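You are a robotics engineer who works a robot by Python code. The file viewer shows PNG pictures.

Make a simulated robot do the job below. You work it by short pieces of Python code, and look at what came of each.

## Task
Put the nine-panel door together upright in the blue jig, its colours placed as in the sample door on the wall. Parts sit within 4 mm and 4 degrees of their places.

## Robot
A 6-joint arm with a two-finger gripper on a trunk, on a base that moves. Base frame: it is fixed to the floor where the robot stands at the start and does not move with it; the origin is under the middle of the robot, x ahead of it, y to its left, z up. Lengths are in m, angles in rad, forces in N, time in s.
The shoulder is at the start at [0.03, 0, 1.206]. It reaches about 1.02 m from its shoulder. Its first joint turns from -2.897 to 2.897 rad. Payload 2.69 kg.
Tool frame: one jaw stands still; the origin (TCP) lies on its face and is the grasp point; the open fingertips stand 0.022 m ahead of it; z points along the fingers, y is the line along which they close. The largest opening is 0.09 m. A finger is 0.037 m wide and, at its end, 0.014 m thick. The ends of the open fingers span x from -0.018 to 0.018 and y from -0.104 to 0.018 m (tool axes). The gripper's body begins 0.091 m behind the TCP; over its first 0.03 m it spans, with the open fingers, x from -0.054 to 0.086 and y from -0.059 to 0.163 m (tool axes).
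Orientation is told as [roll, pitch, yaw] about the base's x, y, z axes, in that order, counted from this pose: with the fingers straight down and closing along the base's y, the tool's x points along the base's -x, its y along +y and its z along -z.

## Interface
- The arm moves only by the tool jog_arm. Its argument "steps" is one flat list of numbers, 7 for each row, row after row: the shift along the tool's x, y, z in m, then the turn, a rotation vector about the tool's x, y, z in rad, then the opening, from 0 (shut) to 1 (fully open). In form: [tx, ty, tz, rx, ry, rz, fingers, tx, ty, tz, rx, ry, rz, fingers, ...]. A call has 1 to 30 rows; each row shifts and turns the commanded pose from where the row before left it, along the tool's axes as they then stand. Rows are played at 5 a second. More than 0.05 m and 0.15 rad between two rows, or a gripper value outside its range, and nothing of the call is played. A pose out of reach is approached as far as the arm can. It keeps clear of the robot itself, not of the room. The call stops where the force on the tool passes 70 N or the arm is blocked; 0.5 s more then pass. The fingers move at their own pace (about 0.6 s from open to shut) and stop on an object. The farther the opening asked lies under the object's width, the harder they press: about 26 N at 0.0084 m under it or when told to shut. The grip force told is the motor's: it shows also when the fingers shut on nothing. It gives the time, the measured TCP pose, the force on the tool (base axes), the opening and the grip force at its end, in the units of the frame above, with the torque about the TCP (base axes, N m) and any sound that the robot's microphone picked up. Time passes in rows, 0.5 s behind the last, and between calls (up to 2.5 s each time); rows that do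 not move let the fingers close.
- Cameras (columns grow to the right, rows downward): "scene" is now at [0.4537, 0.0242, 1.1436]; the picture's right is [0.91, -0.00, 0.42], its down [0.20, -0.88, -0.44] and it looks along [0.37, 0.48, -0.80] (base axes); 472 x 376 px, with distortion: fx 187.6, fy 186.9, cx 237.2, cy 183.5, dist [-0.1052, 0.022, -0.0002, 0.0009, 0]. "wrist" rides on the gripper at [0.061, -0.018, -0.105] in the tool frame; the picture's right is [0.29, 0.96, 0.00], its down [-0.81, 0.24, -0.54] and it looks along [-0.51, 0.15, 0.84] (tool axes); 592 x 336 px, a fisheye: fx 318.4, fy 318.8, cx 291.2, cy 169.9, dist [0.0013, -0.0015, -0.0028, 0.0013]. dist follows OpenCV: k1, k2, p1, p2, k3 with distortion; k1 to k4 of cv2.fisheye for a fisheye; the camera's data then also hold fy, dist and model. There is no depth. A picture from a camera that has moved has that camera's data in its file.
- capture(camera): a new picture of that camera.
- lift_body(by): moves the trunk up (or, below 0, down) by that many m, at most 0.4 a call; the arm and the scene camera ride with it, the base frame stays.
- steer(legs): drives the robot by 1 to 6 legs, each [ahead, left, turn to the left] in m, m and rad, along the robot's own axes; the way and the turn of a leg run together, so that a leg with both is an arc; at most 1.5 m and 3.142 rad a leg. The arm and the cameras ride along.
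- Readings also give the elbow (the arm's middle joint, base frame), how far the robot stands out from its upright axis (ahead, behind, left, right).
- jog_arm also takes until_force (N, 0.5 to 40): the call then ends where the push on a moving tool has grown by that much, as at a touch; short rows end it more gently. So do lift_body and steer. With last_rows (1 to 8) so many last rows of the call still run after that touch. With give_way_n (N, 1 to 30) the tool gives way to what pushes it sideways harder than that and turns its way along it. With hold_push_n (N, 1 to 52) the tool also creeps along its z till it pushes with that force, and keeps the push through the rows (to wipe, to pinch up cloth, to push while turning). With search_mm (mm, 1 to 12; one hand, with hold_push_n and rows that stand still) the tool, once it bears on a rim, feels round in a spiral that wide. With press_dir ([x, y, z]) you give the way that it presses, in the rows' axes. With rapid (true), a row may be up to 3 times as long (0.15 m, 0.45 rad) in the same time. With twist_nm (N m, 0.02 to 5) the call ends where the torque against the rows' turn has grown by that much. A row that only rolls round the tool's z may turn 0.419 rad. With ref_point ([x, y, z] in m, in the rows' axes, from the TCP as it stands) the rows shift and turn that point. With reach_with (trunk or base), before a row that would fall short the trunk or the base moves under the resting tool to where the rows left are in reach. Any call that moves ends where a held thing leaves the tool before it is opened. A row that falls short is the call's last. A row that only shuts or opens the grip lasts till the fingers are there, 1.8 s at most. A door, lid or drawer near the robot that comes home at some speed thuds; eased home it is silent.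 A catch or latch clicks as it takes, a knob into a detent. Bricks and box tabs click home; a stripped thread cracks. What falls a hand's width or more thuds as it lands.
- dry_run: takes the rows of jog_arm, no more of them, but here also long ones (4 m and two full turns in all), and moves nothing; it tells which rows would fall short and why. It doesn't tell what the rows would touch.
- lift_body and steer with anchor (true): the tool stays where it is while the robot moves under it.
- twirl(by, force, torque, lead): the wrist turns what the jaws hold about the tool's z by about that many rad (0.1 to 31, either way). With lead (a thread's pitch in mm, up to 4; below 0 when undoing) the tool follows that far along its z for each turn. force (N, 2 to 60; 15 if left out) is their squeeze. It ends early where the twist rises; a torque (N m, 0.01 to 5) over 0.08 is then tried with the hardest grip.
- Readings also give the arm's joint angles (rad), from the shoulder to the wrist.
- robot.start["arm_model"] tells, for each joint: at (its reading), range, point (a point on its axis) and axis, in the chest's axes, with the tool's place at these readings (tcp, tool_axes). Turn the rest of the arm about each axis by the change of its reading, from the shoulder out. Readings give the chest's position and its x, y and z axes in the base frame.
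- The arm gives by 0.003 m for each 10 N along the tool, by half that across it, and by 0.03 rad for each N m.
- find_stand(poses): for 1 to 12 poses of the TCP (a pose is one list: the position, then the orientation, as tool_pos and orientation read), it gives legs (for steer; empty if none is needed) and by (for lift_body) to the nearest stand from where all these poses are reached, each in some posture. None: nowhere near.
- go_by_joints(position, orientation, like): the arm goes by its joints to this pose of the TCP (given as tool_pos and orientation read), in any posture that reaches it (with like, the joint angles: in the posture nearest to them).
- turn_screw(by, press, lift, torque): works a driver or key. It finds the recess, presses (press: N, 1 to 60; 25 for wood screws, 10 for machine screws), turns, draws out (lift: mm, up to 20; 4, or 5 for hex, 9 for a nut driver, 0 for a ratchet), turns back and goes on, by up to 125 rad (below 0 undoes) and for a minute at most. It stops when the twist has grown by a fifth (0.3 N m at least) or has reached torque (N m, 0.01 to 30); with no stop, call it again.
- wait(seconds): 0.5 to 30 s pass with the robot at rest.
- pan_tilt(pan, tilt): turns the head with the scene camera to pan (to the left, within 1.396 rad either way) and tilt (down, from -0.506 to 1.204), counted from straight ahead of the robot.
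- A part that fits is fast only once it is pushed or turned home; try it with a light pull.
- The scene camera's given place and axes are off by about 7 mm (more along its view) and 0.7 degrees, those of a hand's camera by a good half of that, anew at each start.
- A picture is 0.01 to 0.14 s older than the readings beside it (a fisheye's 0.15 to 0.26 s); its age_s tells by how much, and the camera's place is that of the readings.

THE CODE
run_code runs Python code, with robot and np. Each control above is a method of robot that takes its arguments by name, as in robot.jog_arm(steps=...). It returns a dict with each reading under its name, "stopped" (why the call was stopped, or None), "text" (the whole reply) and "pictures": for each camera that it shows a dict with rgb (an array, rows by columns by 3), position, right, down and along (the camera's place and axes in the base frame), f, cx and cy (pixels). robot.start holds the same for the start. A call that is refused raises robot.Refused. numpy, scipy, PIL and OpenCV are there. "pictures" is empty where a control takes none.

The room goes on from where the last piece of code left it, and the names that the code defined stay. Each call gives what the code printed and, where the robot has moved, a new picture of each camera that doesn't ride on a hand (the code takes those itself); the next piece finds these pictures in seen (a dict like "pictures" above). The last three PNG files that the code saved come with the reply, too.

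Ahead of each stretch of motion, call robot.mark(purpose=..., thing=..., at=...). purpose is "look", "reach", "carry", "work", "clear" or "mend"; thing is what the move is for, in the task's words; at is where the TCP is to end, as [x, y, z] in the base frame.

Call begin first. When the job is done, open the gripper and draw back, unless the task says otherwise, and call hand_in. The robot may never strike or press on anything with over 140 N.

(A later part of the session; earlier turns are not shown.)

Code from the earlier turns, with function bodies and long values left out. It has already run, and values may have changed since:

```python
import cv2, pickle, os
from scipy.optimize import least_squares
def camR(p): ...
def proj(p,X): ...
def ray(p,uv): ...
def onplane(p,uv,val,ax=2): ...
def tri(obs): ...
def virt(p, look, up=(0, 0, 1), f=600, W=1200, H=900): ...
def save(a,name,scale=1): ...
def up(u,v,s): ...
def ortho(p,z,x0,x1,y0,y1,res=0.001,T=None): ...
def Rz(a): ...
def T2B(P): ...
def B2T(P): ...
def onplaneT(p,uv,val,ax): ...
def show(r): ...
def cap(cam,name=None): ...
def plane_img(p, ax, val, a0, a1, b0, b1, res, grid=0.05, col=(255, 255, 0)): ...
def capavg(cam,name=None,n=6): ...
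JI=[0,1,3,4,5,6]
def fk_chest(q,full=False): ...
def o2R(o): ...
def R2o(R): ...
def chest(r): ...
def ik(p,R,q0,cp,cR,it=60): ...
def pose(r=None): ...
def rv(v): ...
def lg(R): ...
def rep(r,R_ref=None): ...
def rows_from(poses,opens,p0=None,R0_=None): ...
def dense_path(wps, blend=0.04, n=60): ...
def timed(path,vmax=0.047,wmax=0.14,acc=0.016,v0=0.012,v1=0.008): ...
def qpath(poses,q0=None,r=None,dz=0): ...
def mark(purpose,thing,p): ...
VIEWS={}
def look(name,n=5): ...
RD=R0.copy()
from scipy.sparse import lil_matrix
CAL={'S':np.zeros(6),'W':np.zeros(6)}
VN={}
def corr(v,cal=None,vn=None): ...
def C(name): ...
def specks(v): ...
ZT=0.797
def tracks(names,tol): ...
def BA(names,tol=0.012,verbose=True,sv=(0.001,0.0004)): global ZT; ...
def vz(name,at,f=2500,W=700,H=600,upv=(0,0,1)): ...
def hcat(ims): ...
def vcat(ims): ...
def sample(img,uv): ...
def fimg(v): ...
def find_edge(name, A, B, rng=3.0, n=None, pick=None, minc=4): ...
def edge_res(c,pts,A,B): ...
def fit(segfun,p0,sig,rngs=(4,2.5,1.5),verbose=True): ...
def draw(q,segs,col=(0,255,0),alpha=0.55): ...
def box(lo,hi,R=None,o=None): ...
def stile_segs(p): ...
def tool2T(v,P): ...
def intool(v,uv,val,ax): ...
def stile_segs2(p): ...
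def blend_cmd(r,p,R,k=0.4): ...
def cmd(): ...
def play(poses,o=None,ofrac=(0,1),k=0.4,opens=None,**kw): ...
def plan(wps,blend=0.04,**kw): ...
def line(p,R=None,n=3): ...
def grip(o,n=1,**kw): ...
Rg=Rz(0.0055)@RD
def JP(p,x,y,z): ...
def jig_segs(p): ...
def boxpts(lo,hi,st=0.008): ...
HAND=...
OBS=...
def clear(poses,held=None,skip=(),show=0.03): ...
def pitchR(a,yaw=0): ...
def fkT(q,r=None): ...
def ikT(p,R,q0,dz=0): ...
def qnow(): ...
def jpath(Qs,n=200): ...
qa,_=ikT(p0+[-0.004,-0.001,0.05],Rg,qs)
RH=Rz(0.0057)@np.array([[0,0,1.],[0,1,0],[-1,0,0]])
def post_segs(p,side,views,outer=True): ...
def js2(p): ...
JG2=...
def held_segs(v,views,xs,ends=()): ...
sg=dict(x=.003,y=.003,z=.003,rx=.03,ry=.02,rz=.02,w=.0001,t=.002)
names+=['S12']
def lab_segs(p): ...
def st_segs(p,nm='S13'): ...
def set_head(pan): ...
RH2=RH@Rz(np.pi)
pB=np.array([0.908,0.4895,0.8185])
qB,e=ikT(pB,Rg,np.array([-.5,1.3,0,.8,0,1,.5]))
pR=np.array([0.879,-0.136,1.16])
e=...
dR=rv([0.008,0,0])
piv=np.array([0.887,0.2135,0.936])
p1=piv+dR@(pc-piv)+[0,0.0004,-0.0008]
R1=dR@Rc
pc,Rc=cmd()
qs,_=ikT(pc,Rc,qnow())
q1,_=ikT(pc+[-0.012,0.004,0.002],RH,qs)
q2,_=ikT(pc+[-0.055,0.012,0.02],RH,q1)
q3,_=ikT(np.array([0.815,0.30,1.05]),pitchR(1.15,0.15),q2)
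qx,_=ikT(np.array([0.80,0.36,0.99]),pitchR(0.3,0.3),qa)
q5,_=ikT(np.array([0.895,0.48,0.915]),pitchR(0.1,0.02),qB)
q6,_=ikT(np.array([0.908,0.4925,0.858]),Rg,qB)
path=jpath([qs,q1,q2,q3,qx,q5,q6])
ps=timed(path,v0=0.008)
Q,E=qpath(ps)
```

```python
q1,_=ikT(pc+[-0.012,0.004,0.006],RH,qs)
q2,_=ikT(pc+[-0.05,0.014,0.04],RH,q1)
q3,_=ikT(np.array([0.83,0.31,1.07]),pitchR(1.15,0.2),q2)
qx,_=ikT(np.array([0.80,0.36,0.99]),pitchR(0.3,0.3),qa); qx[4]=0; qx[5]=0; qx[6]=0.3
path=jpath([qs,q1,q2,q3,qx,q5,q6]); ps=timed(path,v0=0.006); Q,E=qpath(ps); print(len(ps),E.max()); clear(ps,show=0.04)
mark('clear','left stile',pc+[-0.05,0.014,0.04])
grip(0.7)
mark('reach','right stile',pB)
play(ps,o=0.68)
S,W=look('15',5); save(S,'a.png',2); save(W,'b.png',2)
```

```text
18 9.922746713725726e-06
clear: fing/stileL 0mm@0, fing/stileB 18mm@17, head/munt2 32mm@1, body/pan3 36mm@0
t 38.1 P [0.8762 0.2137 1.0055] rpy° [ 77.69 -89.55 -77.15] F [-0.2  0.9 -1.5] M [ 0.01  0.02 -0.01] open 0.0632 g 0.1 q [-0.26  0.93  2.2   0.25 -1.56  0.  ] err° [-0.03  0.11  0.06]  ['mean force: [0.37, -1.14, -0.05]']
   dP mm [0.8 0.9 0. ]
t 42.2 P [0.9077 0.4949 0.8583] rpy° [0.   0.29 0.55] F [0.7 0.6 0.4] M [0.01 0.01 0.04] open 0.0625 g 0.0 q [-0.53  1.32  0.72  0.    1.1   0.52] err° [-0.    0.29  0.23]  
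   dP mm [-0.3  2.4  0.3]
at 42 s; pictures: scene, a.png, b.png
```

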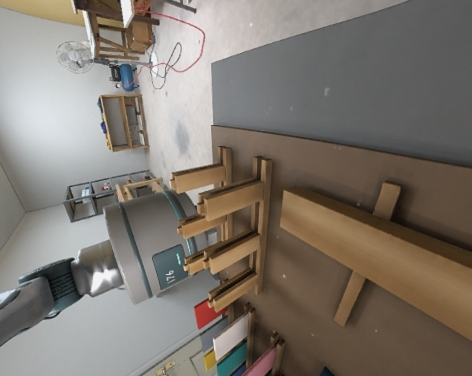

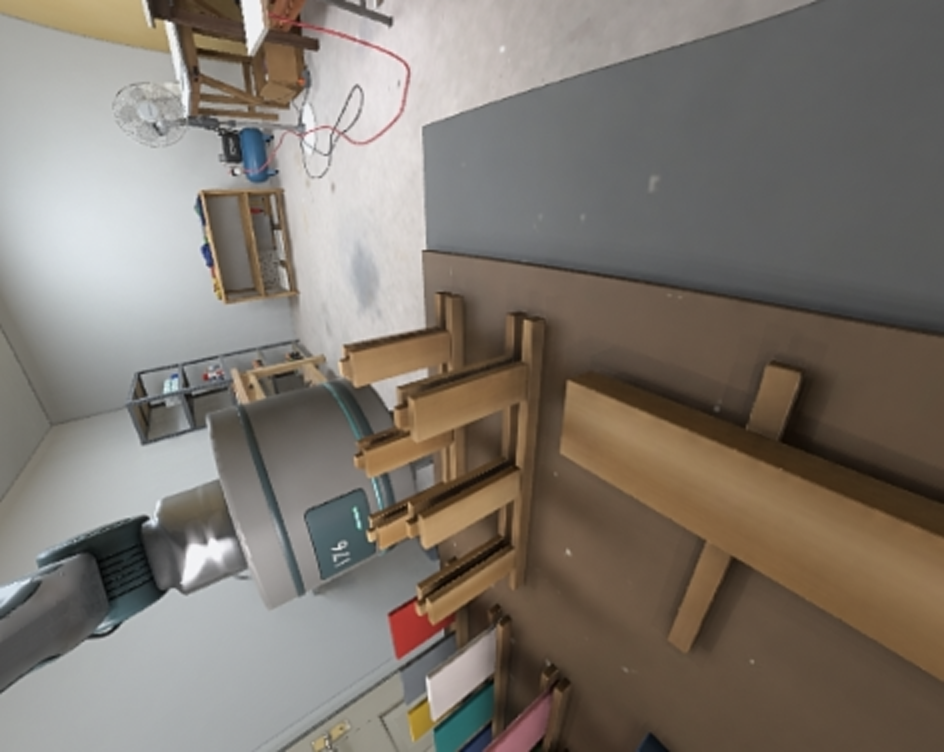

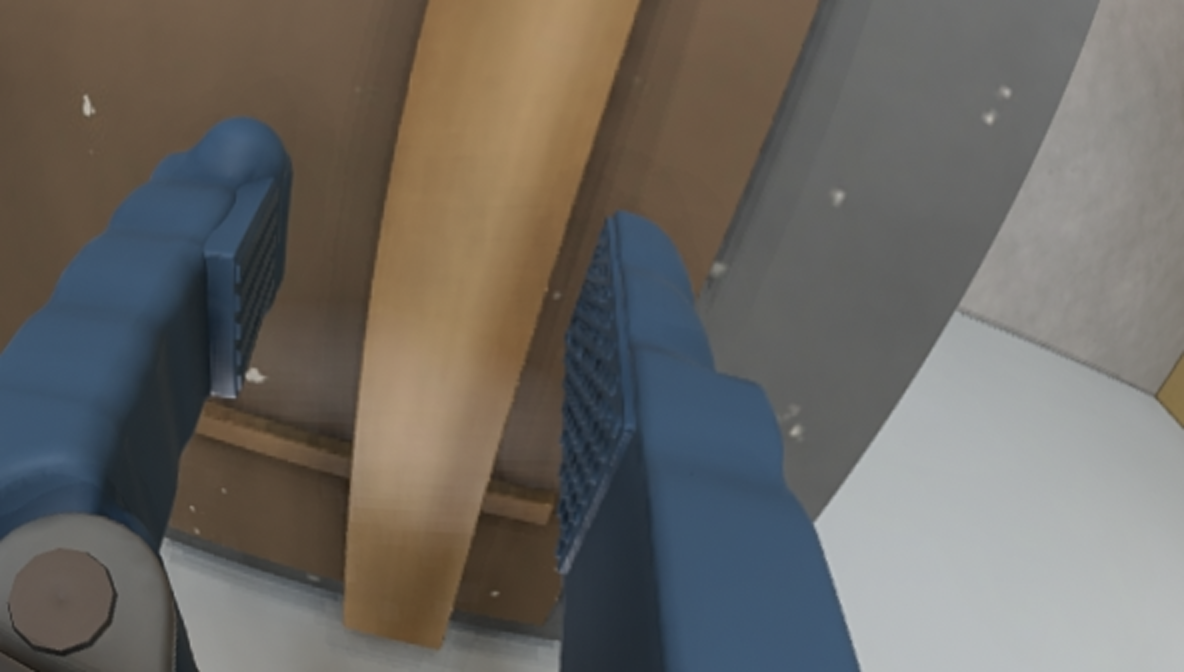

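```python
def sb(p):
    y=lambda x,s:p['y']+s*0.0446/2+(x-0.915)*p['r']; out=[]
    for s in(-1,1): out+=[([0.83,y(.83,s),p['z']],[0.9,y(.9,s),p['z']],['W15']),([0.9,y(.9,s),p['z']],[1.09,y(1.09,s),p['z']],['W15'])]
    out.append(([p['x'],y(1.1,-.8),p['z']],[p['x'],y(1.1,.8),p['z']],['W15']))
    return out
SB=fit(sb,dict(y=0.4665,r=0.005,z=0.817,x=1.107),dict(y=.003,r=.01,z=.001,x=.003),verbose=2)
yB=SB['y']+0.0223; print(yB)
RgB=Rz(SB['r'])@RD
ps=plan([(np.array([0.908,yB+0.003,0.83]),RgB),(np.array([0.908,yB+0.0008,0.8185]),RgB)],blend=0.005,vmax=0.012,wmax=0.05,v0=0.008,v1=0.004)
r=play(ps)
r=play([cmd()]*3,opens=[0.55,0.45,0.3],k=0)
S,W=look('16',3); save(W,'a.png',1.5)
p0,R0c=cmd(); qs,_=ikT(p0,R0c,qnow())
qa,_=ikT(p0+[-0.004,-0.002,0.05],RgB,qs)
qb,_=ikT(np.array([0.89,0.475,0.95]),RgB,qa)
qb2,_=ikT(np.array([0.78,0.42,1.06]),RgB,qb)
pR=np.array([0.8785,-0.1355,1.16]); qe,e=ikT(pR,RH2,np.array([.5,.6,0,2.2,2.5,1.3,0]))
print(qb2[JI],qe[JI])
for t in np.linspace(0,1,9):
    q=qb2+(qe-qb2)*t; p,R=fkT(q); print(round(t,2),p.round(2),'z',R[:,2].round(2),'ends',(p+R@[.186,-.02,.01]).round(2),(p+R@[-.2,-.02,.01]).round(2))
```

```text
y=0.4670(0.0)  r=0.0050(0.8)  z=0.8180(0.3)  x=1.1104(0.6)
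0W15:0.0/6 | 1W15:0.1/12 | 2W15:0.0/8 | 3W15:-0.1/12 | 4W15:0.0/3
0.48931095847786066
t 43.3 P [0.9102 0.4919 0.8186] rpy° [0.11 0.23 0.55] F [ 0.3 -1.   0.1] M [0.   0.01 0.01] open 0.0625 g 0.0 q [-0.52  1.39  0.68  0.    1.07  0.52] err° [0.11 0.23 0.26]  
   dP mm [2.2 1.8 0.1]
t 44.9 P [0.91   0.4915 0.8188] rpy° [ 0.11 -0.11 -0.08] F [ 1.2 -0.2  0.6] M [0.02 0.1  0.01] open 0.0433 g 25.5 q [-0.53  1.38  0.69 -0.    1.06  0.53] err° [ 0.07 -0.21 -0.47]  ['mean force: [0.19, -0.08, -0.04]']
   dP mm [1.1 0.7 0.3]
[-0.5287  0.6391  1.5194  0.0017  0.9803  0.5235] [0.5765 0.6089 2.0961 2.5146 1.2115 0.2533]
0.0 [0.78 0.42 1.06] z [ 0.  0. -1.] ends [0.59 0.4  1.05] [0.98 0.4  1.05]
0.12 [0.77 0.39 1.05] z [-0.17  0.21 -0.96] ends [0.58 0.42 1.08] [0.95 0.32 0.99]
0.25 [0.77 0.37 1.05] z [-0.21  0.47 -0.86] ends [0.61 0.44 1.12] [0.91 0.27 0.95]
0.38 [0.79 0.34 1.07] z [-0.11  0.7  -0.71] ends [0.66 0.44 1.17] [0.88 0.23 0.93]
0.5 [0.82 0.3  1.09] z [ 0.11  0.84 -0.53] ends [0.74 0.41 1.23] [0.88 0.2  0.93]
0.62 [0.87 0.23 1.12] z [ 0.4   0.85 -0.35] ends [0.82 0.33 1.27] [0.89 0.16 0.93]
0.75 [0.9  0.13 1.14] z [ 0.69  0.69 -0.19] ends [0.89 0.2  1.31] [0.9  0.09 0.94]
0.88 [0.91 0.   1.16] z [ 0.91  0.4  -0.07] ends [0.91 0.05 1.34] [ 0.91 -0.    0.95]
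1.0 [ 0.88 -0.14  1.16] z [1.   0.01 0.  ] ends [ 0.89 -0.12  1.35] [ 0.89 -0.12  0.96]
at 45 s; pictures: scene, a.png
```

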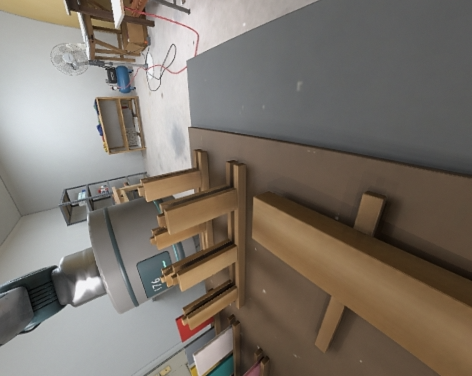

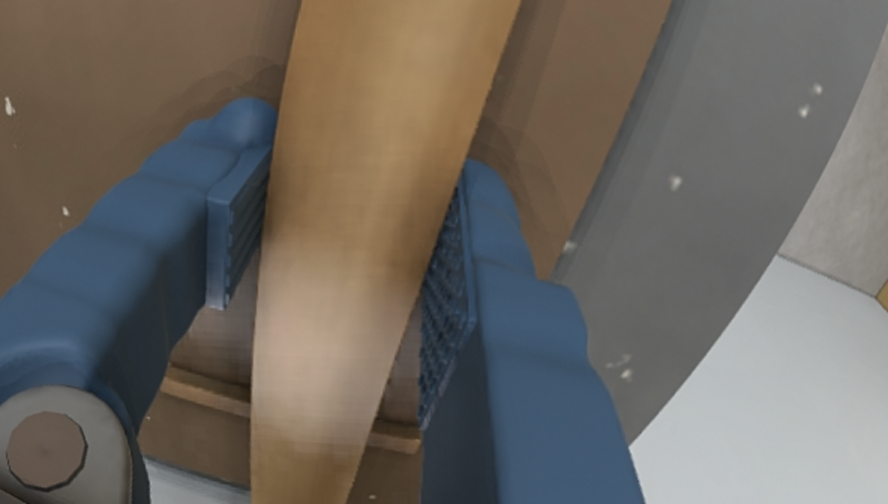

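```python
del OBS['stileB']; OBS.pop('head_dummy',None)
OBS['chest']=([0.05,-0.08,0.7],[0.40,0.30,1.25])
def ikpos(p,q0):
    q=np.array(q0,float)
    def f(x):
        q[[0,1,3]]=x; return fkT(q)[0]-p
    s=least_squares(f,q[[0,1,3]].copy()); q[[0,1,3]]=s.x; return q.copy()
qb=ikT(np.array([0.89,0.47,0.94]),RgB,qa)[0]
m0=ikpos([0.79,0.43,1.04],[-.5,.6,0,1.5,0.2,1.0,0.5])
m1=ikpos([0.725,0.33,1.13],[-.2,.4,0,1.9,0.95,1.08,0.43])
m2=ikpos([0.745,0.13,1.18],[.3,.4,0,2.1,1.75,1.15,0.33])
m3=ikpos([0.83,-0.07,1.185],[.5,.4,0,2.1,2.3,1.2,0.27])
stB_pts=boxpts([-.2,-.045,0],[.187,0,.021])
path=jpath([qs,qa,qb,m0,m1,m2,m3,qe]); ps=timed(path,vmax=0.044,wmax=0.135,acc=0.01,v0=0.008); Q,E=qpath(ps); print(len(ps),E.max(),np.abs(np.diff(Q,axis=0)).max(0)); print(np.c_[Q[:,JI],[p for p,_ in ps]].round(2)); clear(ps,stB_pts,show=0.07)
```

```text
33 9.889962388735134e-06 [0.0608 0.1192 0.     0.1489 0.1197 0.0278 0.0117]
[[-0.52  1.37  0.69  0.    1.08  0.52  0.91  0.49  0.83]
 [-0.52  1.32  0.73  0.    1.08  0.52  0.91  0.49  0.85]
 [-0.52  1.24  0.81  0.    1.08  0.52  0.9   0.49  0.89]
 [-0.52  1.14  0.92  0.    1.08  0.51  0.89  0.48  0.93]
 [-0.51  1.03  1.05  0.01  1.07  0.51  0.88  0.46  0.96]
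 [-0.5   0.91  1.2   0.06  1.04  0.5   0.85  0.45  1.  ]
 [-0.49  0.79  1.35  0.13  1.01  0.5   0.82  0.44  1.02]
 [-0.47  0.69  1.49  0.22  1.    0.5   0.78  0.43  1.04]
 [-0.43  0.62  1.59  0.33  1.01  0.49  0.76  0.41  1.06]
 [-0.38  0.57  1.66  0.43  1.02  0.48  0.74  0.4   1.07]
 [-0.33  0.53  1.72  0.53  1.03  0.47  0.73  0.38  1.08]
 [-0.27  0.49  1.78  0.63  1.04  0.46  0.73  0.37  1.1 ]
 [-0.22  0.46  1.82  0.73  1.05  0.45  0.73  0.36  1.11]
 [-0.17  0.44  1.87  0.83  1.07  0.44  0.73  0.35  1.12]
 [-0.11  0.41  1.92  0.92  1.08  0.43  0.73  0.33  1.13]
 [-0.06  0.39  1.98  1.02  1.09  0.42  0.72  0.32  1.14]
 [ 0.    0.36  2.04  1.11  1.09  0.41  0.72  0.3   1.14]
 [ 0.06  0.34  2.1   1.19  1.1   0.4   0.72  0.28  1.15]
 [ 0.12  0.32  2.17  1.28  1.11  0.39  0.72  0.26  1.15]
 [ 0.18  0.3   2.23  1.36  1.12  0.38  0.72  0.24  1.15]
 [ 0.24  0.29  2.28  1.44  1.12  0.37  0.72  0.22  1.16]
 [ 0.3   0.27  2.32  1.53  1.13  0.36  0.72  0.19  1.16]
 [ 0.35  0.26  2.36  1.62  1.14  0.35  0.73  0.17  1.17]
 [ 0.4   0.26  2.37  1.71  1.15  0.33  0.74  0.14  1.18]
 [ 0.45  0.26  2.37  1.81  1.16  0.32  0.76  0.11  1.19]
 [ 0.49  0.28  2.36  1.91  1.17  0.31  0.77  0.07  1.19]
 [ 0.53  0.32  2.34  2.02  1.18  0.3   0.79  0.03  1.2 ]
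 [ 0.56  0.36  2.31  2.12  1.19  0.29  0.8  -0.01  1.19]
 [ 0.58  0.42  2.27  2.23  1.2   0.28  0.82 -0.05  1.19]
 [ 0.59  0.48  2.22  2.35  1.2   0.27  0.84 -0.08  1.18]
 [ 0.58  0.54  2.17  2.43  1.21  0.26  0.86 -0.11  1.17]
 [ 0.58  0.58  2.12  2.48  1.21  0.26  0.87 -0.13  1.17]
 [ 0.58  0.61  2.1   2.51  1.21  0.25  0.88 -0.14  1.16]]
clear: fing/table 12mm@0, held/table 13mm@0, held/postR 23mm@32, held/munt2 28mm@3, held/wall 31mm@0, held/stileL 34mm@14, head/stileL 48mm@17, held/sill 52mm@5, held/postL 55mm@12, body/stileL 66mm@15, wrist/stileL 68mm@14
at 45 s; pictures: none, as the robot has not moved
```

```python
ps=timed(path,vmax=0.048,wmax=0.148,acc=0.011,v0=0.008); print(len(ps))
d=robot.dry_run(steps=rows_from(ps[:30],[0.3]*30,*cmd()))['text']; print(d)
if d.startswith('every row') and len(ps)<=30:
    mark('carry','right stile',[0.8785,-0.14,1.005])
    r=play(ps)
    rep(robot.pan_tilt(pan=-0.9,tilt=0.4)); set_head(-0.9)
    S,W=look('17',5); save(S,'a.png',3); save(W,'b.png',2)
```

```text
31
every row is in reach
at 45 s; pictures: scene
```

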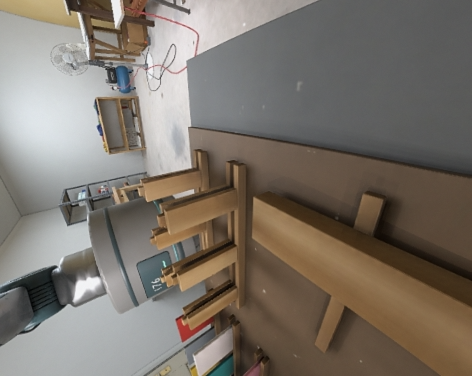

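```python
ps=timed(path,vmax=0.0485,wmax=0.149,acc=0.014,v0=0.009,v1=0.009); print(len(ps))
st=np.array(rows_from(ps,[0.3]*len(ps),*cmd())).reshape(-1,7); print(np.linalg.norm(st[:,:3],axis=1).max(),np.linalg.norm(st[:,3:6],axis=1).max())
if len(ps)<=30:
    d=robot.dry_run(steps=st.ravel().tolist())['text']; print(d)
    if d.startswith('every row'):
        mark('carry','right stile',[0.8785,-0.14,1.005])
        r=play(ps)
        rep(robot.pan_tilt(pan=-0.9,tilt=0.4)); set_head(-0.9)
        S,W=look('17',5); save(S,'a.png',3); save(W,'b.png',2)
```

```text
30
0.047282748766677936 0.1453004279171894
every row is in reach
t 52.3 P [ 0.8775 -0.137   1.1593] rpy° [-96.43  89.84  83.91] F [-0.2  0.4 -2. ] M [-0.07  0.01 -0.03] open 0.0433 g 25.9 q [0.57 0.6  2.11 2.52 1.22 0.25] err° [ 0.16 -0.02  0.02]  
   dP mm [-1.  -1.5 -0.7]
t 54.5 P [ 0.8776 -0.1371  1.1592] rpy° [-98.55  89.84  81.74] F [-0.1  0.7 -1.9] M [-0.02  0.04 -0.02] open 0.0433 g 25.3 q [0.57 0.6  2.11 2.52 1.22 0.25]
at 54 s; pictures: scene, a.png, b.png
```

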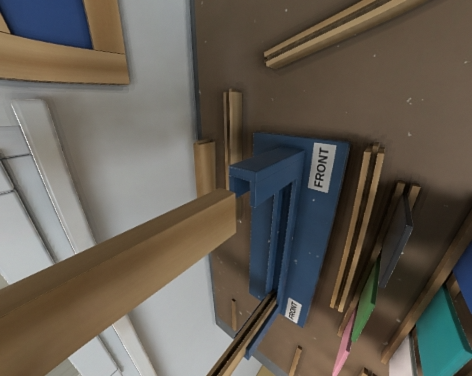

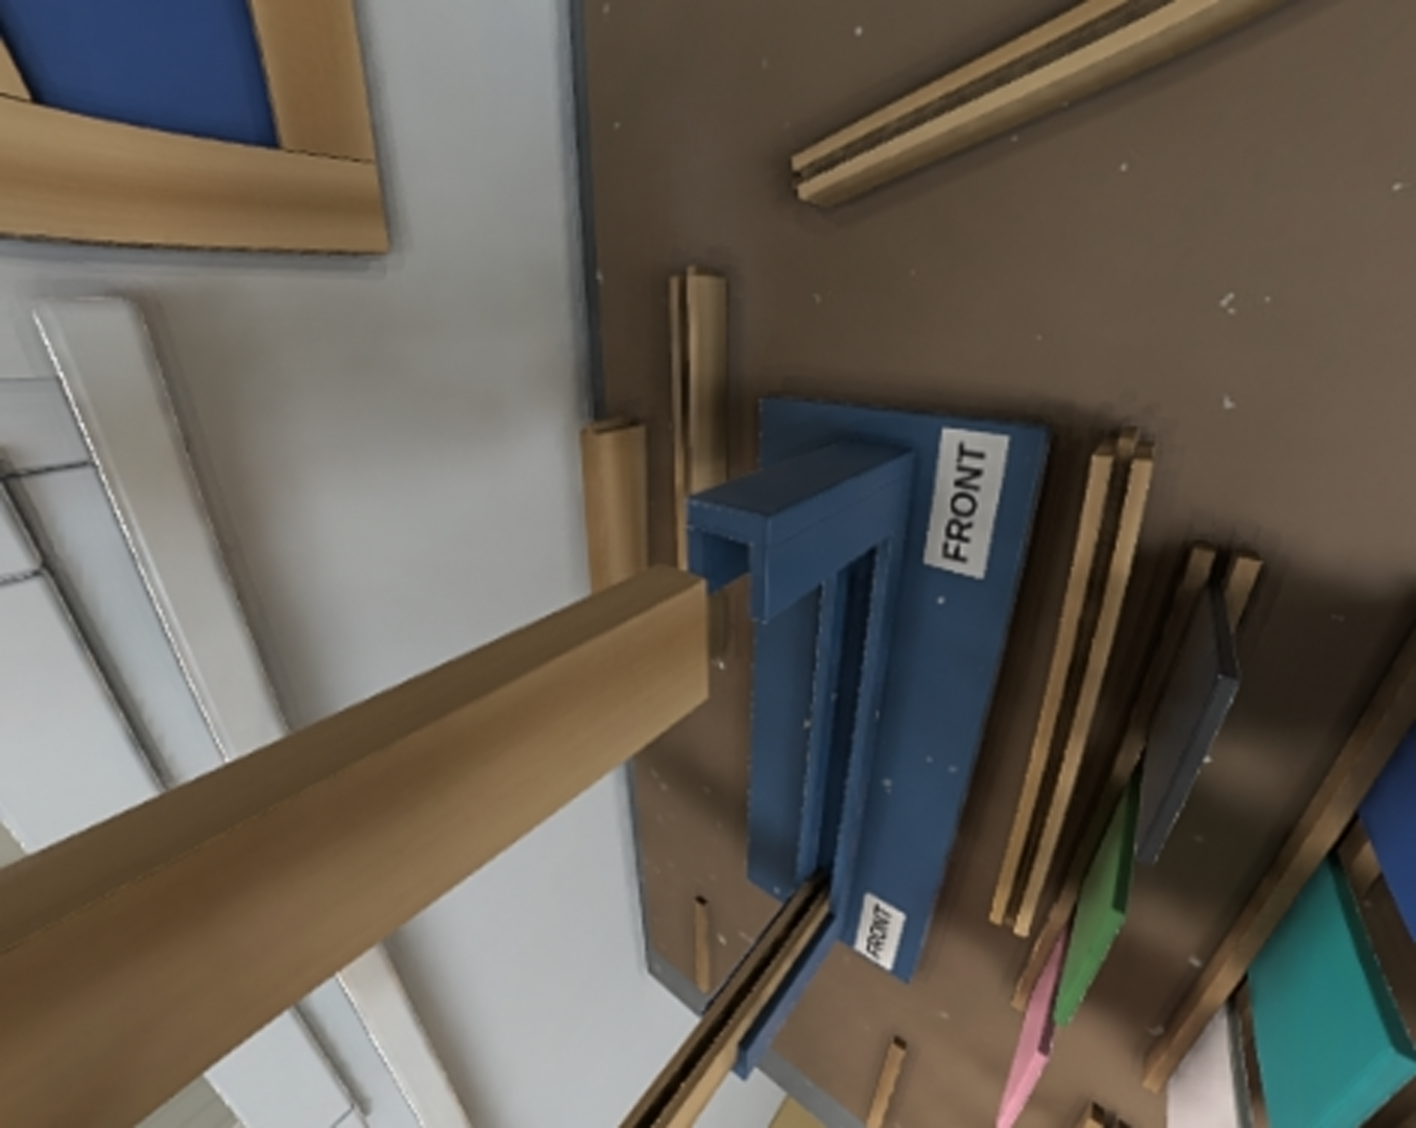

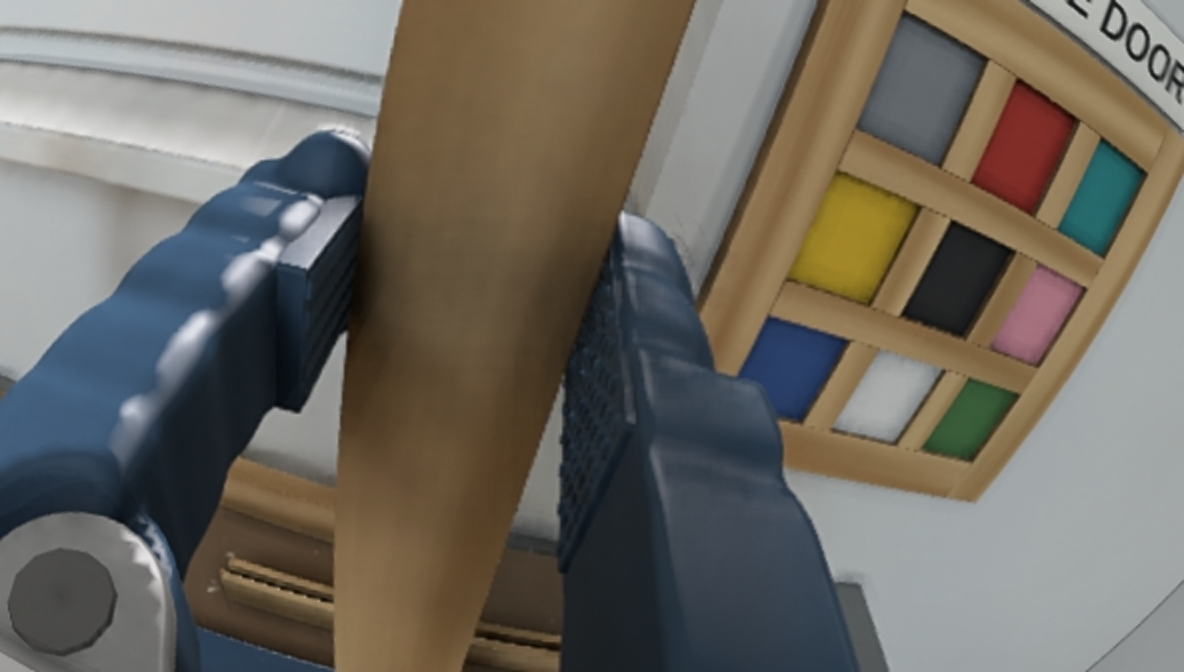

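```python
def BA(names,tol=0.012,verbose=True,sv=(0.0015,0.0005),loose={}):
    global ZT
    TR=tracks(names,tol); nV=len(names)
    obs={n:[] for n in names}
    for i,m in enumerate(TR):
        for t in m: obs[t[0]].append((i,t[1],t[2]))
    obs={n:np.array(o).reshape(-1,3) for n,o in obs.items()}
    P0=np.array([np.mean([t[3][:2] for t in m],0) for m in TR])
    x0=np.r_[CAL['S'],CAL['W'],ZT,np.concatenate([VN.get(n,np.zeros(6)) for n in names]),P0.ravel()]
    SG=np.array([np.r_[[loose.get(n,sv)[0]]*3,[loose.get(n,sv)[1]]*3] for n in names])
    def res(x,split=False):
        P=T2B(np.c_[x[13+6*nV:].reshape(-1,2),np.full(len(TR),x[12])]); out=[]
        for j,n in enumerate(names):
            v=VIEWS[n]; o=obs[n]
            if len(o)==0: out.append(np.zeros(0)); continue
            c=corr(v,x[:6] if v['cam']=='S' else x[6:12],x[13+6*j:19+6*j])
            e=(proj(c,P[o[:,0].astype(int)])-o[:,1:])/0.2
            n2=np.linalg.norm(e,axis=1,keepdims=True); 
            out.append((e if split else e*np.sqrt(np.log1p(n2**2/4)*4)/np.maximum(n2,1e-9)).ravel())
        if split: return out
        out.append(x[:6]/np.r_[[0.008]*3,0.004,0.004,0.007]); out.append(x[6:12]/np.r_[[0.005]*3,0.0025,0.0025,0.004])
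        out.append((x[13:13+6*nV].reshape(-1,6)/SG).ravel())
        return np.concatenate(out)
    m=len(res(x0)); Sp=lil_matrix((m,len(x0)),dtype=int); i=0
    for j,n in enumerate(names):
        for o in obs[n]:
            c0=0 if n[0]=='S' else 6; k=13+6*nV+2*int(o[0])
            Sp[i:i+2,c0:c0+6]=1; Sp[i:i+2,12]=1; Sp[i:i+2,13+6*j:19+6*j]=1; Sp[i:i+2,k:k+2]=1; i+=2
    for k in range(12): Sp[i,k]=1; i+=1
    for k in range(6*nV): Sp[i,13+k]=1; i+=1
    from scipy.optimize._numdiff import approx_derivative, group_columns
    grp=group_columns(Sp.tocsr())
    jac=lambda x: approx_derivative(res,x,method='2-point',abs_step=1e-7,sparsity=(Sp.tocsr(),grp)).toarray()
    s=least_squares(res,x0,jac=jac,x_scale=1e-3,max_nfev=25)
    x=s.x; CAL['S']=x[:6]; CAL['W']=x[6:12]; ZT=x[12]
    for j,n in enumerate(names): VN[n]=x[13+6*j:19+6*j]
    sd=np.sqrt(np.diag(np.linalg.inv(s.jac.T@s.jac)))
    if verbose:
        print('S',(CAL['S']*1e3).round(1),(sd[:6]*1e3).round(1)); print('W',(CAL['W']*1e3).round(1),(sd[6:12]*1e3).round(1)); print('ZT',ZT,sd[12],len(TR))
        for n,e in zip(names,res(x,True)):
            if verbose is True or n in verbose: print(n,len(e)//2,'med px %.2f'%(np.median(np.abs(e))*0.2 if len(e) else 0),(B2T(VN[n][:3])*1e3).round(1),(B2T(VN[n][3:])*1e3).round(1))
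    return x[13+6*nV:].reshape(-1,2)
names+=['S15','W15','S17']
LOOSE={n:(0.005,0.002) for n in ['S11','S12','S17','S15','S3']}
SP=BA(names,0.006,False,loose=LOOSE); SP=BA(names,0.004,loose=LOOSE)
def js3(p): return jig_segs(p)[:9]+post_segs(p,1,['S11'])+post_segs(p,-1,['S17'])
JG3=fit(js3,JG2,0.003,rngs=(3,2,1.5),verbose=2)
v=VIEWS['S17']
def held_segs2(v,vs,ends):
    def f(p):
        R=v['tR']@rv([p['rx'],p['ry'],p['rz']]); o=v['tp']+v['tR']@np.array([0,p['y'],p['z']])
        P=lambda x,y,z:o+R@np.array([x,y,z]); out=[]; w=p['w']; t=p['t']
        for (a,b) in [(-.06,-.12),(-.12,-.195)]:
            out+= [(P(a,0,t),P(b,0,t),vs),(P(a,0,0),P(b,0,0),vs),(P(a,-w,0),P(b,-w,0),vs)]
        out+=[(P(p['x'],-.003,0),P(p['x'],-w+.004,0),ends),(P(p['x'],0,.002),P(p['x'],0,t-.002),ends)]
        return out
    return f
fS=held_segs2(v,['S17'],['S17'])
HS=fit(fS,dict(x=-0.199,y=0,z=0.0,rx=0,ry=0,rz=0,w=0.0446,t=0.0195),dict(x=.002,y=.002,z=.002,rx=.02,ry=.01,rz=.01,w=.0001,t=.0007),rngs=(6,4,2),verbose=2)
fW=held_segs(v,None,[((0.03,0.07),['W17']),((-0.15,-0.04),['W17'])],[])
HW=fit(fW,dict(x=0.199,y=0,z=0.0,rx=0,ry=0,rz=0,w=0.0446,t=0.021),sg,rngs=(8,4,2),verbose=2)
save(draw(vz('S17',[0.888,-0.13,0.95],f=1400,W=700,H=800),js3(JG3)[16:]+fS(HS)),'a.png')
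print('foot centre',v['tp']+v['tR']@(np.array([0,HS['y'],HS['z']])+rv([HS['rx'],HS['ry'],HS['rz']])@np.array([HS['x'],0,HS['t']/2])),'post',JP(JG3,0,-JG3['h'],JG3['zt']))
```

```text
S [ 4.3 -9.7  0.3  1.2  1.2  2.5] [1.2 1.2 1.2 0.9 1.  1.2]
W [-0.9  5.2  2.3  0.3 -1.5  2.3] [1.3 1.1 1.4 1.  1.  1.3]
ZT 0.7896373476358864 0.0012514552592427686 44
S3 12 med px 0.06 [ 0.8 -2.6 -0.8] [ 0.3 -0.2  0.5]
S4 5 med px 0.07 [0.1 0.  0. ] [0.  0.  0.1]
W4 19 med px 0.10 [-0.8 -1.   0.9] [-0.  -0.4 -0.1]
S5 8 med px 0.13 [ 0.4  0.6 -0.2] [-0.1 -0.  -0.1]
W5 11 med px 0.08 [ 0.1 -1.1 -2.5] [0.1 0.1 0.2]
S6 20 med px 0.05 [ 0.1 -0.5 -0.1] [-0.  0.  0.]
W6 16 med px 0.09 [0.8 0.4 1.9] [-0.   0.7 -0. ]
S7 6 med px 0.04 [-0.3  0.6  0.2] [ 0.1 -0.1  0.1]
W7 12 med px 0.06 [ 2.2  0.8 -2.1] [-0.2  0.2  1.2]
S11 16 med px 0.06 [-0.8 -1.2 -0.5] [0.6 0.1 0. ]
S12 13 med px 0.08 [-1.1 -2.  -0.3] [ 0.4  0.4 -0.5]
S15 3 med px 0.01 [-1.2 -0.3 -1.3] [-0.1  0.5  0.7]
W15 6 med px 0.06 [-1.7  0.9  1.9] [ 0.1 -0.5 -1.3]
S17 8 med px 0.07 [ 1.2 -1.6 -1.1] [ 0.1  0.2 -0.9]
x0=0.8870(0.1)  y0=0.0374(0.1)  a=0.0007(0.6)  h=0.1767(0.2)  wo=0.0179(0.1)  t=0.0108(0.2)  zt=0.9367(0.2)  b=0.0800(3.0)  zb=0.8010(3.0)  hb=0.2035(3.0)  wi=0.0109(0.3)  d=0.0279(0.3)
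0W6:0.3/4 | 0S3:-0.5/1 | 1W6:-0.5/6 | 1S6:1.2/5 | 2W6:0.3/5 | 3S6:0.1/2 | 3S3:0.1/1 | 4S3:-0.2/1 | 5S5:-0.0/2 | 5W5:0.2/1 | 5S4:-0.3/1 | 5W4:0.3/1 | 6S5:-0.1/2 | 6W5:0.3/1 | 6S4:0.4/1 | 7S5:-0.4/6 | 7W5:0.1/6 | 7S4:-0.3/2 | 7W4:0.3/3 | 8S5:-0.3/1 | 8W5:0.1/1 | 8S4:-0.0/1 | 8W4:0.2/1 | 9S11:-0.1/2 | 10S11:-0.2/2 | 11S11:-0.2/4 | 12S11:0.1/1 | 13S11:0.1/1 | 14S11:0.1/1 | 15S11:0.0/3 | 16S17:0.3/2 | 17S17:-0.3/2 | 18S17:-0.0/4 | 19S17:1.0/1 | 20S17:-0.1/1 | 21S17:0.1/1 | 22S17:0.0/4
x=-0.2000(1.1)  y=-0.0016(0.8)  z=-0.0019(1.0)  rx=0.0064(7.4)  ry=0.0011(5.3)  rz=-0.0016(4.3)  w=0.0446(0.1)  t=0.0191(0.4)
0S17:0.1/12 | 1S17:-0.1/11 | 2S17:0.1/11 | 3S17:-0.1/8 | 4S17:0.2/8 | 5S17:-0.1/8 | 6S17:0.0/3 | 7S17:0.1/1
x=0.1990(3.0)  y=0.0007(0.1)  z=0.0010(0.8)  rx=-0.0030(29.0)  ry=0.0065(2.9)  rz=-0.0004(0.7)  w=0.0446(0.1)  t=0.0210(2.0)
1W17:-0.0/9 | 2W17:0.0/6 | 4W17:0.0/8 | 5W17:-0.0/9
foot centre [ 0.8855 -0.1351  0.9592] post [ 0.8871 -0.1393  0.9367]
at 54 s; pictures: a.png
```

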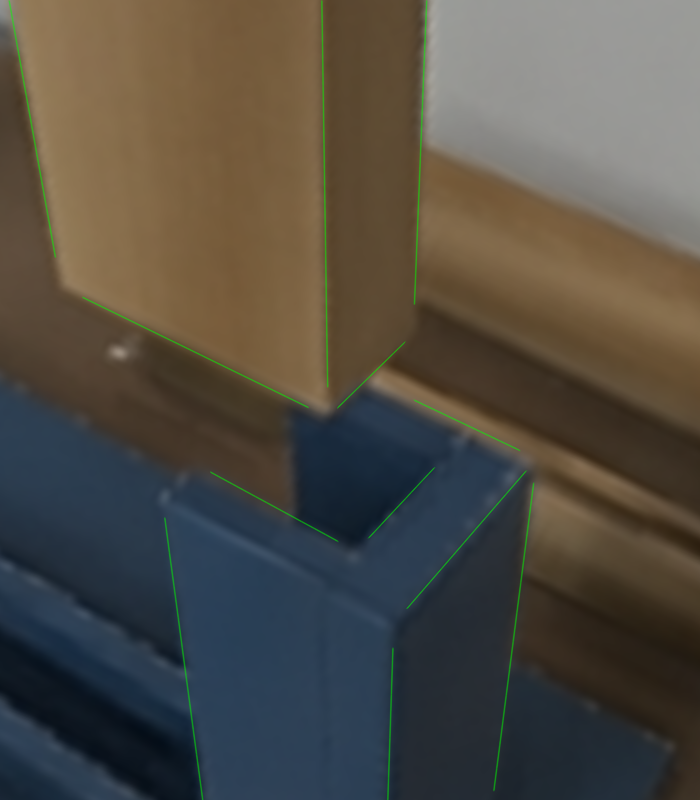

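```python
pc,Rc=cmd()
d=np.array([0.0013,-0.0012,0])
ps=line(pc+d+[0,0,-0.018],n=2)
ps+=[(pc+d+[0,-0.0008*min(1,(z-0.028)/0.05),-z],Rc) for z in np.linspace(0.028,0.160,11)]
r=play(ps,until_force=5)
S,W=look('18',5); save(S,'a.png',2)
```

```text
t 61.5 P [ 0.8782 -0.1388  1.0077] rpy° [-144.21   89.61   36.01] F [ 1.8 -0.8 -1.6] M [-0.08 -0.17 -0.08] open 0.0433 g 25.0 q [0.58 0.96 2.02 2.56 1.44 0.09] err° [ 0.17 -0.31 -0.11] stopped in row 13: the force on the tool changed by as much as was asked; the commanded pose now lies on the row's line, as far along as the tool got ["stopped in row 13: the force on the tool changed by as much as was asked; the commanded pose now lies on the row's line, as far along as the tool got"]
   dP mm [-1.2 -0.7  8. ]
at 61 s; pictures: scene, a.png
```

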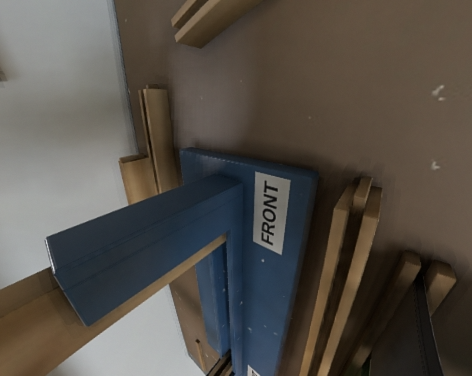

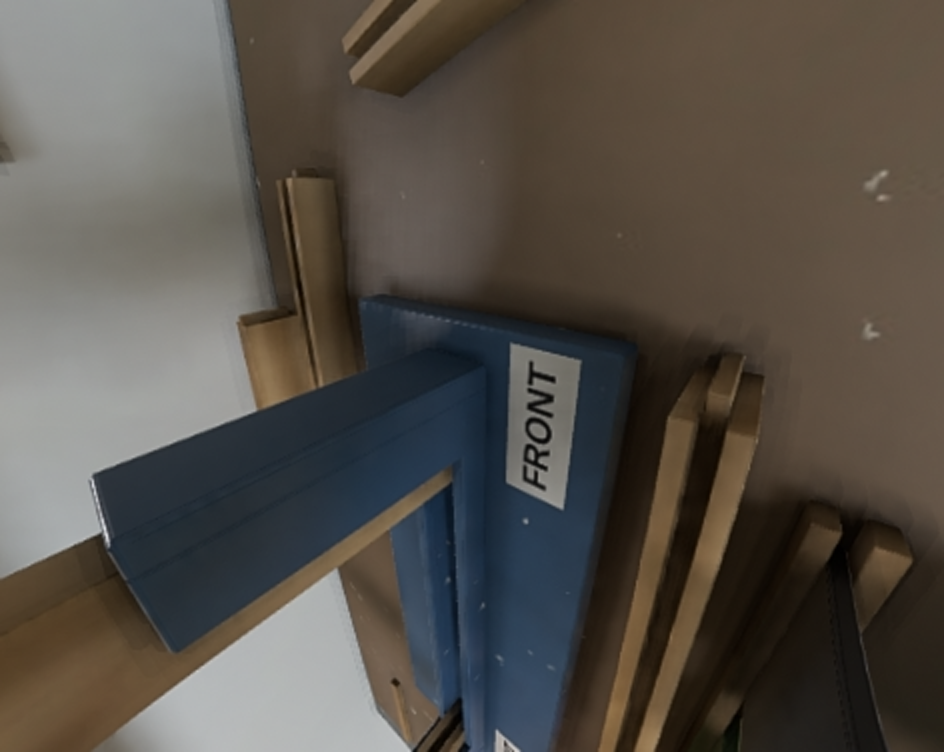

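```python
pc,Rc=cmd()
mark('work','right stile',pc+[0,-0.002,0])
ps=line(pc+[0.0003,-0.001,0.0003],rv([-0.007,0.002,0])@Rc,n=2)
ps+=[(ps[-1][0]+[0,-0.001*i,0],ps[-1][1]) for i in range(1,5)]
r=play(ps,until_force=3.5)
S,W=look('19',5)
def st_segsR(p,nm):
    Y=lambda z:p['y']+p['r']*(z-0.806); X=p['x']; w=0.0446
    return [([X,Y(.83)+w,.83],[X,Y(.87)+w,.87],[nm]),([X,Y(.87)+w,.87],[X,Y(.95)+w,.95],[nm]),([X,Y(.94),.94],[X,Y(.95),.95],[nm]),([X+.019,Y(.94),.94],[X+.019,Y(.955),.955],[nm])]+[(a,b,[nm]) for a,b,_ in [post_segs(JG3,-1,[])[i] for i in (0,1,2,6)]]
for nm in ('S18','S19'):
    P=fit(lambda p:st_segsR(p,nm),dict(y=-0.139,r=0,x=0.878),dict(y=.005,r=.02,x=.0003),rngs=(5,3,2),verbose=2)
P=fit(lambda p:st_segs(p,'S14')[:4]+[(a,b,['S14']) for a,b,_ in [post_segs(JG3,1,[])[i] for i in (0,1,2,6)]],dict(y=0.213,r=0,x=0.877),dict(y=.005,r=.02,x=.0003),rngs=(4,2),verbose=2)
```

```text
t 63.2 P [ 0.8783 -0.1393  1.0069] rpy° [-75.34  89.78 104.83] F [ 1.   1.3 -2.3] M [0.03 0.04 0.01] open 0.0433 g 25.7 q [0.58 0.96 2.02 2.56 1.43 0.09] err° [ 0.38  0.26 -0.06] stopped in row 6: the force on the tool changed by as much as was asked; the commanded pose now lies on the row's line, as far along as the tool got ["stopped in row 6: the force on the tool changed by as much as was asked; the commanded pose now lies on the row's line, as far along as the tool got"]
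   dP mm [-0.2  4.5 -1.1]
y=-0.1357(0.5)  r=-0.0043(3.1)  x=0.8777(0.3)
0S18:0.1/4 | 1S18:-0.3/12 | 2S18:-0.2/3 | 3S18:0.4/4 | 4S18:0.8/3 | 5S18:-0.4/12 | 6S18:0.0/5 | 7S18:-0.2/12
y=-0.1362(0.5)  r=-0.0085(3.1)  x=0.8777(0.3)
0S19:0.1/4 | 1S19:-0.3/12 | 2S19:-0.2/3 | 3S19:0.5/4 | 4S19:0.8/2 | 5S19:-0.5/12 | 6S19:-0.1/6 | 7S19:-0.3/12
y=0.2119(0.5)  r=0.0089(3.1)  x=0.8768(0.3)
0S14:-0.1/4 | 1S14:0.2/11 | 2S14:-0.4/2 | 3S14:0.1/3 | 4S14:0.4/3 | 5S14:0.6/12 | 6S14:0.3/10 | 7S14:0.5/12
at 63 s; pictures: scene
```

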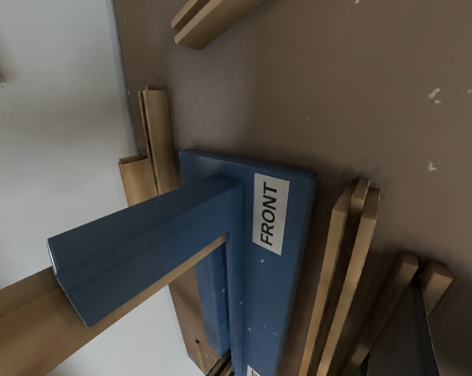

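```python
names+=['S19']; LOOSE['S19']=(0.005,0.002)
SP=BA(names,0.004,verbose=['S19'],loose=LOOSE)
v=VIEWS['W7']
for x in (0.016,0.010,0.0):
    print(x,intool(v,[up(*a,2) for a in [(660,228),(688,275),(697,312),(717,372),(757,383),(778,420),(784,480),(815,540),(858,665)]],x,0)[:,1:].round(3).tolist())
def railP(p,u,v_,z):  # u along rail (to the left), v across (to the back)
    return np.array([p['x']+v_*np.cos(p['a'])-u*np.sin(p['a']),p['y']+u*np.cos(p['a'])+v_*np.sin(p['a']),z])
def brail(p):
    P=lambda u,v_,z=None:railP(p,u,v_,p['z'] if z is None else z); L=p['L']/2; t=p['t']/2; g=p['g']/2; o=[]
    for a,b in ((-L+.005,0),(0,L-.005)):
        V=['S17','S11','S4']+(['S19'] if a<0 else [])
        for s in (-t,-g,g,t): o.append((P(a,s),P(b,s),V if s>0 or True else V))
    for s in(-1,1):
        V=['S17','S19','S5'] if s<0 else ['S11','S12','S5']
        o.append((P(s*L,g+.001),P(s*L,t-.001),V)); o.append((P(s*L,-g-.001),P(s*L,-t+.001),V))
    return o
for a,b,c_ in [((1093,455),(508,1031),(972,664)),((1152,461),(484,1047),(935,667)),((990,920),(384,756),(1070,102)),((1027,935),(345,772),(1020,103))]:
    X,e=tri([(C('S17'),up(*a,3)),(C('S11'),up(*b,3)),(C('S5'),up(*c_,3))]); print(B2T(X),e)
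```

```text
S [ 4.3 -9.7  0.3  1.   1.3  2.6] [1.2 1.2 1.2 0.8 0.9 1.2]
W [-0.9  5.2  2.4  0.3 -1.7  2.3] [1.3 1.1 1.4 0.8 0.9 1.3]
ZT 0.789561072157717 0.0012378355436891226 46
S19 3 med px 0.03 [ 0.3 -0.5 -0.6] [0.6 0.3 0.1]
0.016 [[0.015, 0.026], [0.018, 0.005], [0.017, -0.01], [0.017, -0.028], [0.024, -0.028], [0.025, -0.036], [0.023, -0.049], [0.024, -0.059], [0.025, -0.076]]
0.01 [[0.019, 0.043], [0.022, 0.019], [0.022, 0.002], [0.022, -0.018], [0.03, -0.018], [0.031, -0.027], [0.028, -0.042], [0.03, -0.053], [0.031, -0.072]]
0.0 [[0.026, 0.071], [0.03, 0.042], [0.029, 0.023], [0.03, -0.001], [0.039, -0.001], [0.041, -0.013], [0.037, -0.03], [0.039, -0.043], [0.04, -0.066]]
[ 0.7916 -0.164   0.834 ] [array([-0.2,  0.2]), array([ 0. , -0.2]), array([-0.2,  0.2])]
[ 0.7726 -0.1657  0.8333] [array([-0.2, -0.5]), array([-0.8,  0.4]), array([ 0.8, -0.1])]
[0.777  0.0958 0.8335] [array([-0.2, -0.2]), array([0.5, 0.3]), array([-0.7, -0.6])]
[0.7588 0.0944 0.8322] [array([-0.9, -0.3]), array([-0.2,  0.4]), array([-0.9, -0. ])]
at 63 s; pictures: none, as the robot has not moved
```

```python
for nS,nW in (('S7','W7'),('S6','W6'),('S5','W5')):
    v=VIEWS[nS]
    for a,b in (((495,801),(757,383)),((495,801),(765,392)),((548,798),(717,372))):
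        X,e=tri([(C(nS),up(*a,3)),(C(nW),up(*b,2))]); print(nS,((B2T(X)-v['tp'])@v['tR']).round(4),e)
save(hcat([cv2.resize(VIEWS['W5']['rgb'][90:336,270:440],None,fx=4,fy=4,interpolation=cv2.INTER_CUBIC),cv2.resize(VIEWS['S5']['rgb'][170:376,120:340],None,fx=4,fy=4,interpolation=cv2.INTER_CUBIC)]),'a.png')
BR=fit(brail,dict(x=0.775,y=-0.035,a=0.0546,z=0.834,L=0.2604,t=0.019,g=0.007),0.002,rngs=(1.5,1.2),verbose=1)
save(vcat([plane_img(C(n),2,0.884,0.56,0.78,-0.13,0.22,0.0005,0.02) for n in ('S5','W5')]),'b.png')
```

```text
S7 [ 0.0186  0.0216 -0.0322] [array([-0.4, -0.3]), array([-0.3,  0.3])]
S7 [ 0.018   0.023  -0.0332] [array([-0.6, -0.4]), array([-0.4,  0.4])]
S7 [ 0.0159  0.017  -0.028 ] [array([-1.1, -0.8]), array([-1. ,  0.9])]
S6 [ 0.0191  0.0209 -0.0313] [array([0.2, 0.1]), array([ 0.2, -0.1])]
S6 [ 0.0185  0.0222 -0.0323] [array([0.1, 0.1]), array([ 0.1, -0.1])]
S6 [ 0.0164  0.0163 -0.0271] [array([-0.7, -0.5]), array([-0.6,  0.6])]
S5 [ 0.0173  0.021  -0.0318] [array([0.1, 0.1]), array([ 0.1, -0.1])]
S5 [ 0.0168  0.0223 -0.0327] [array([0., 0.]), array([ 0., -0.])]
S5 [ 0.0147  0.0164 -0.0276] [array([-0.7, -0.5]), array([-0.6,  0.6])]
x=0.7750(0.1)  y=-0.0348(0.1)  a=0.0537(0.7)  z=0.8337(0.2)  L=0.2600(0.3)  t=0.0200(0.1)  g=0.0070(0.1)
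at 63 s; pictures: a.png, b.png
```

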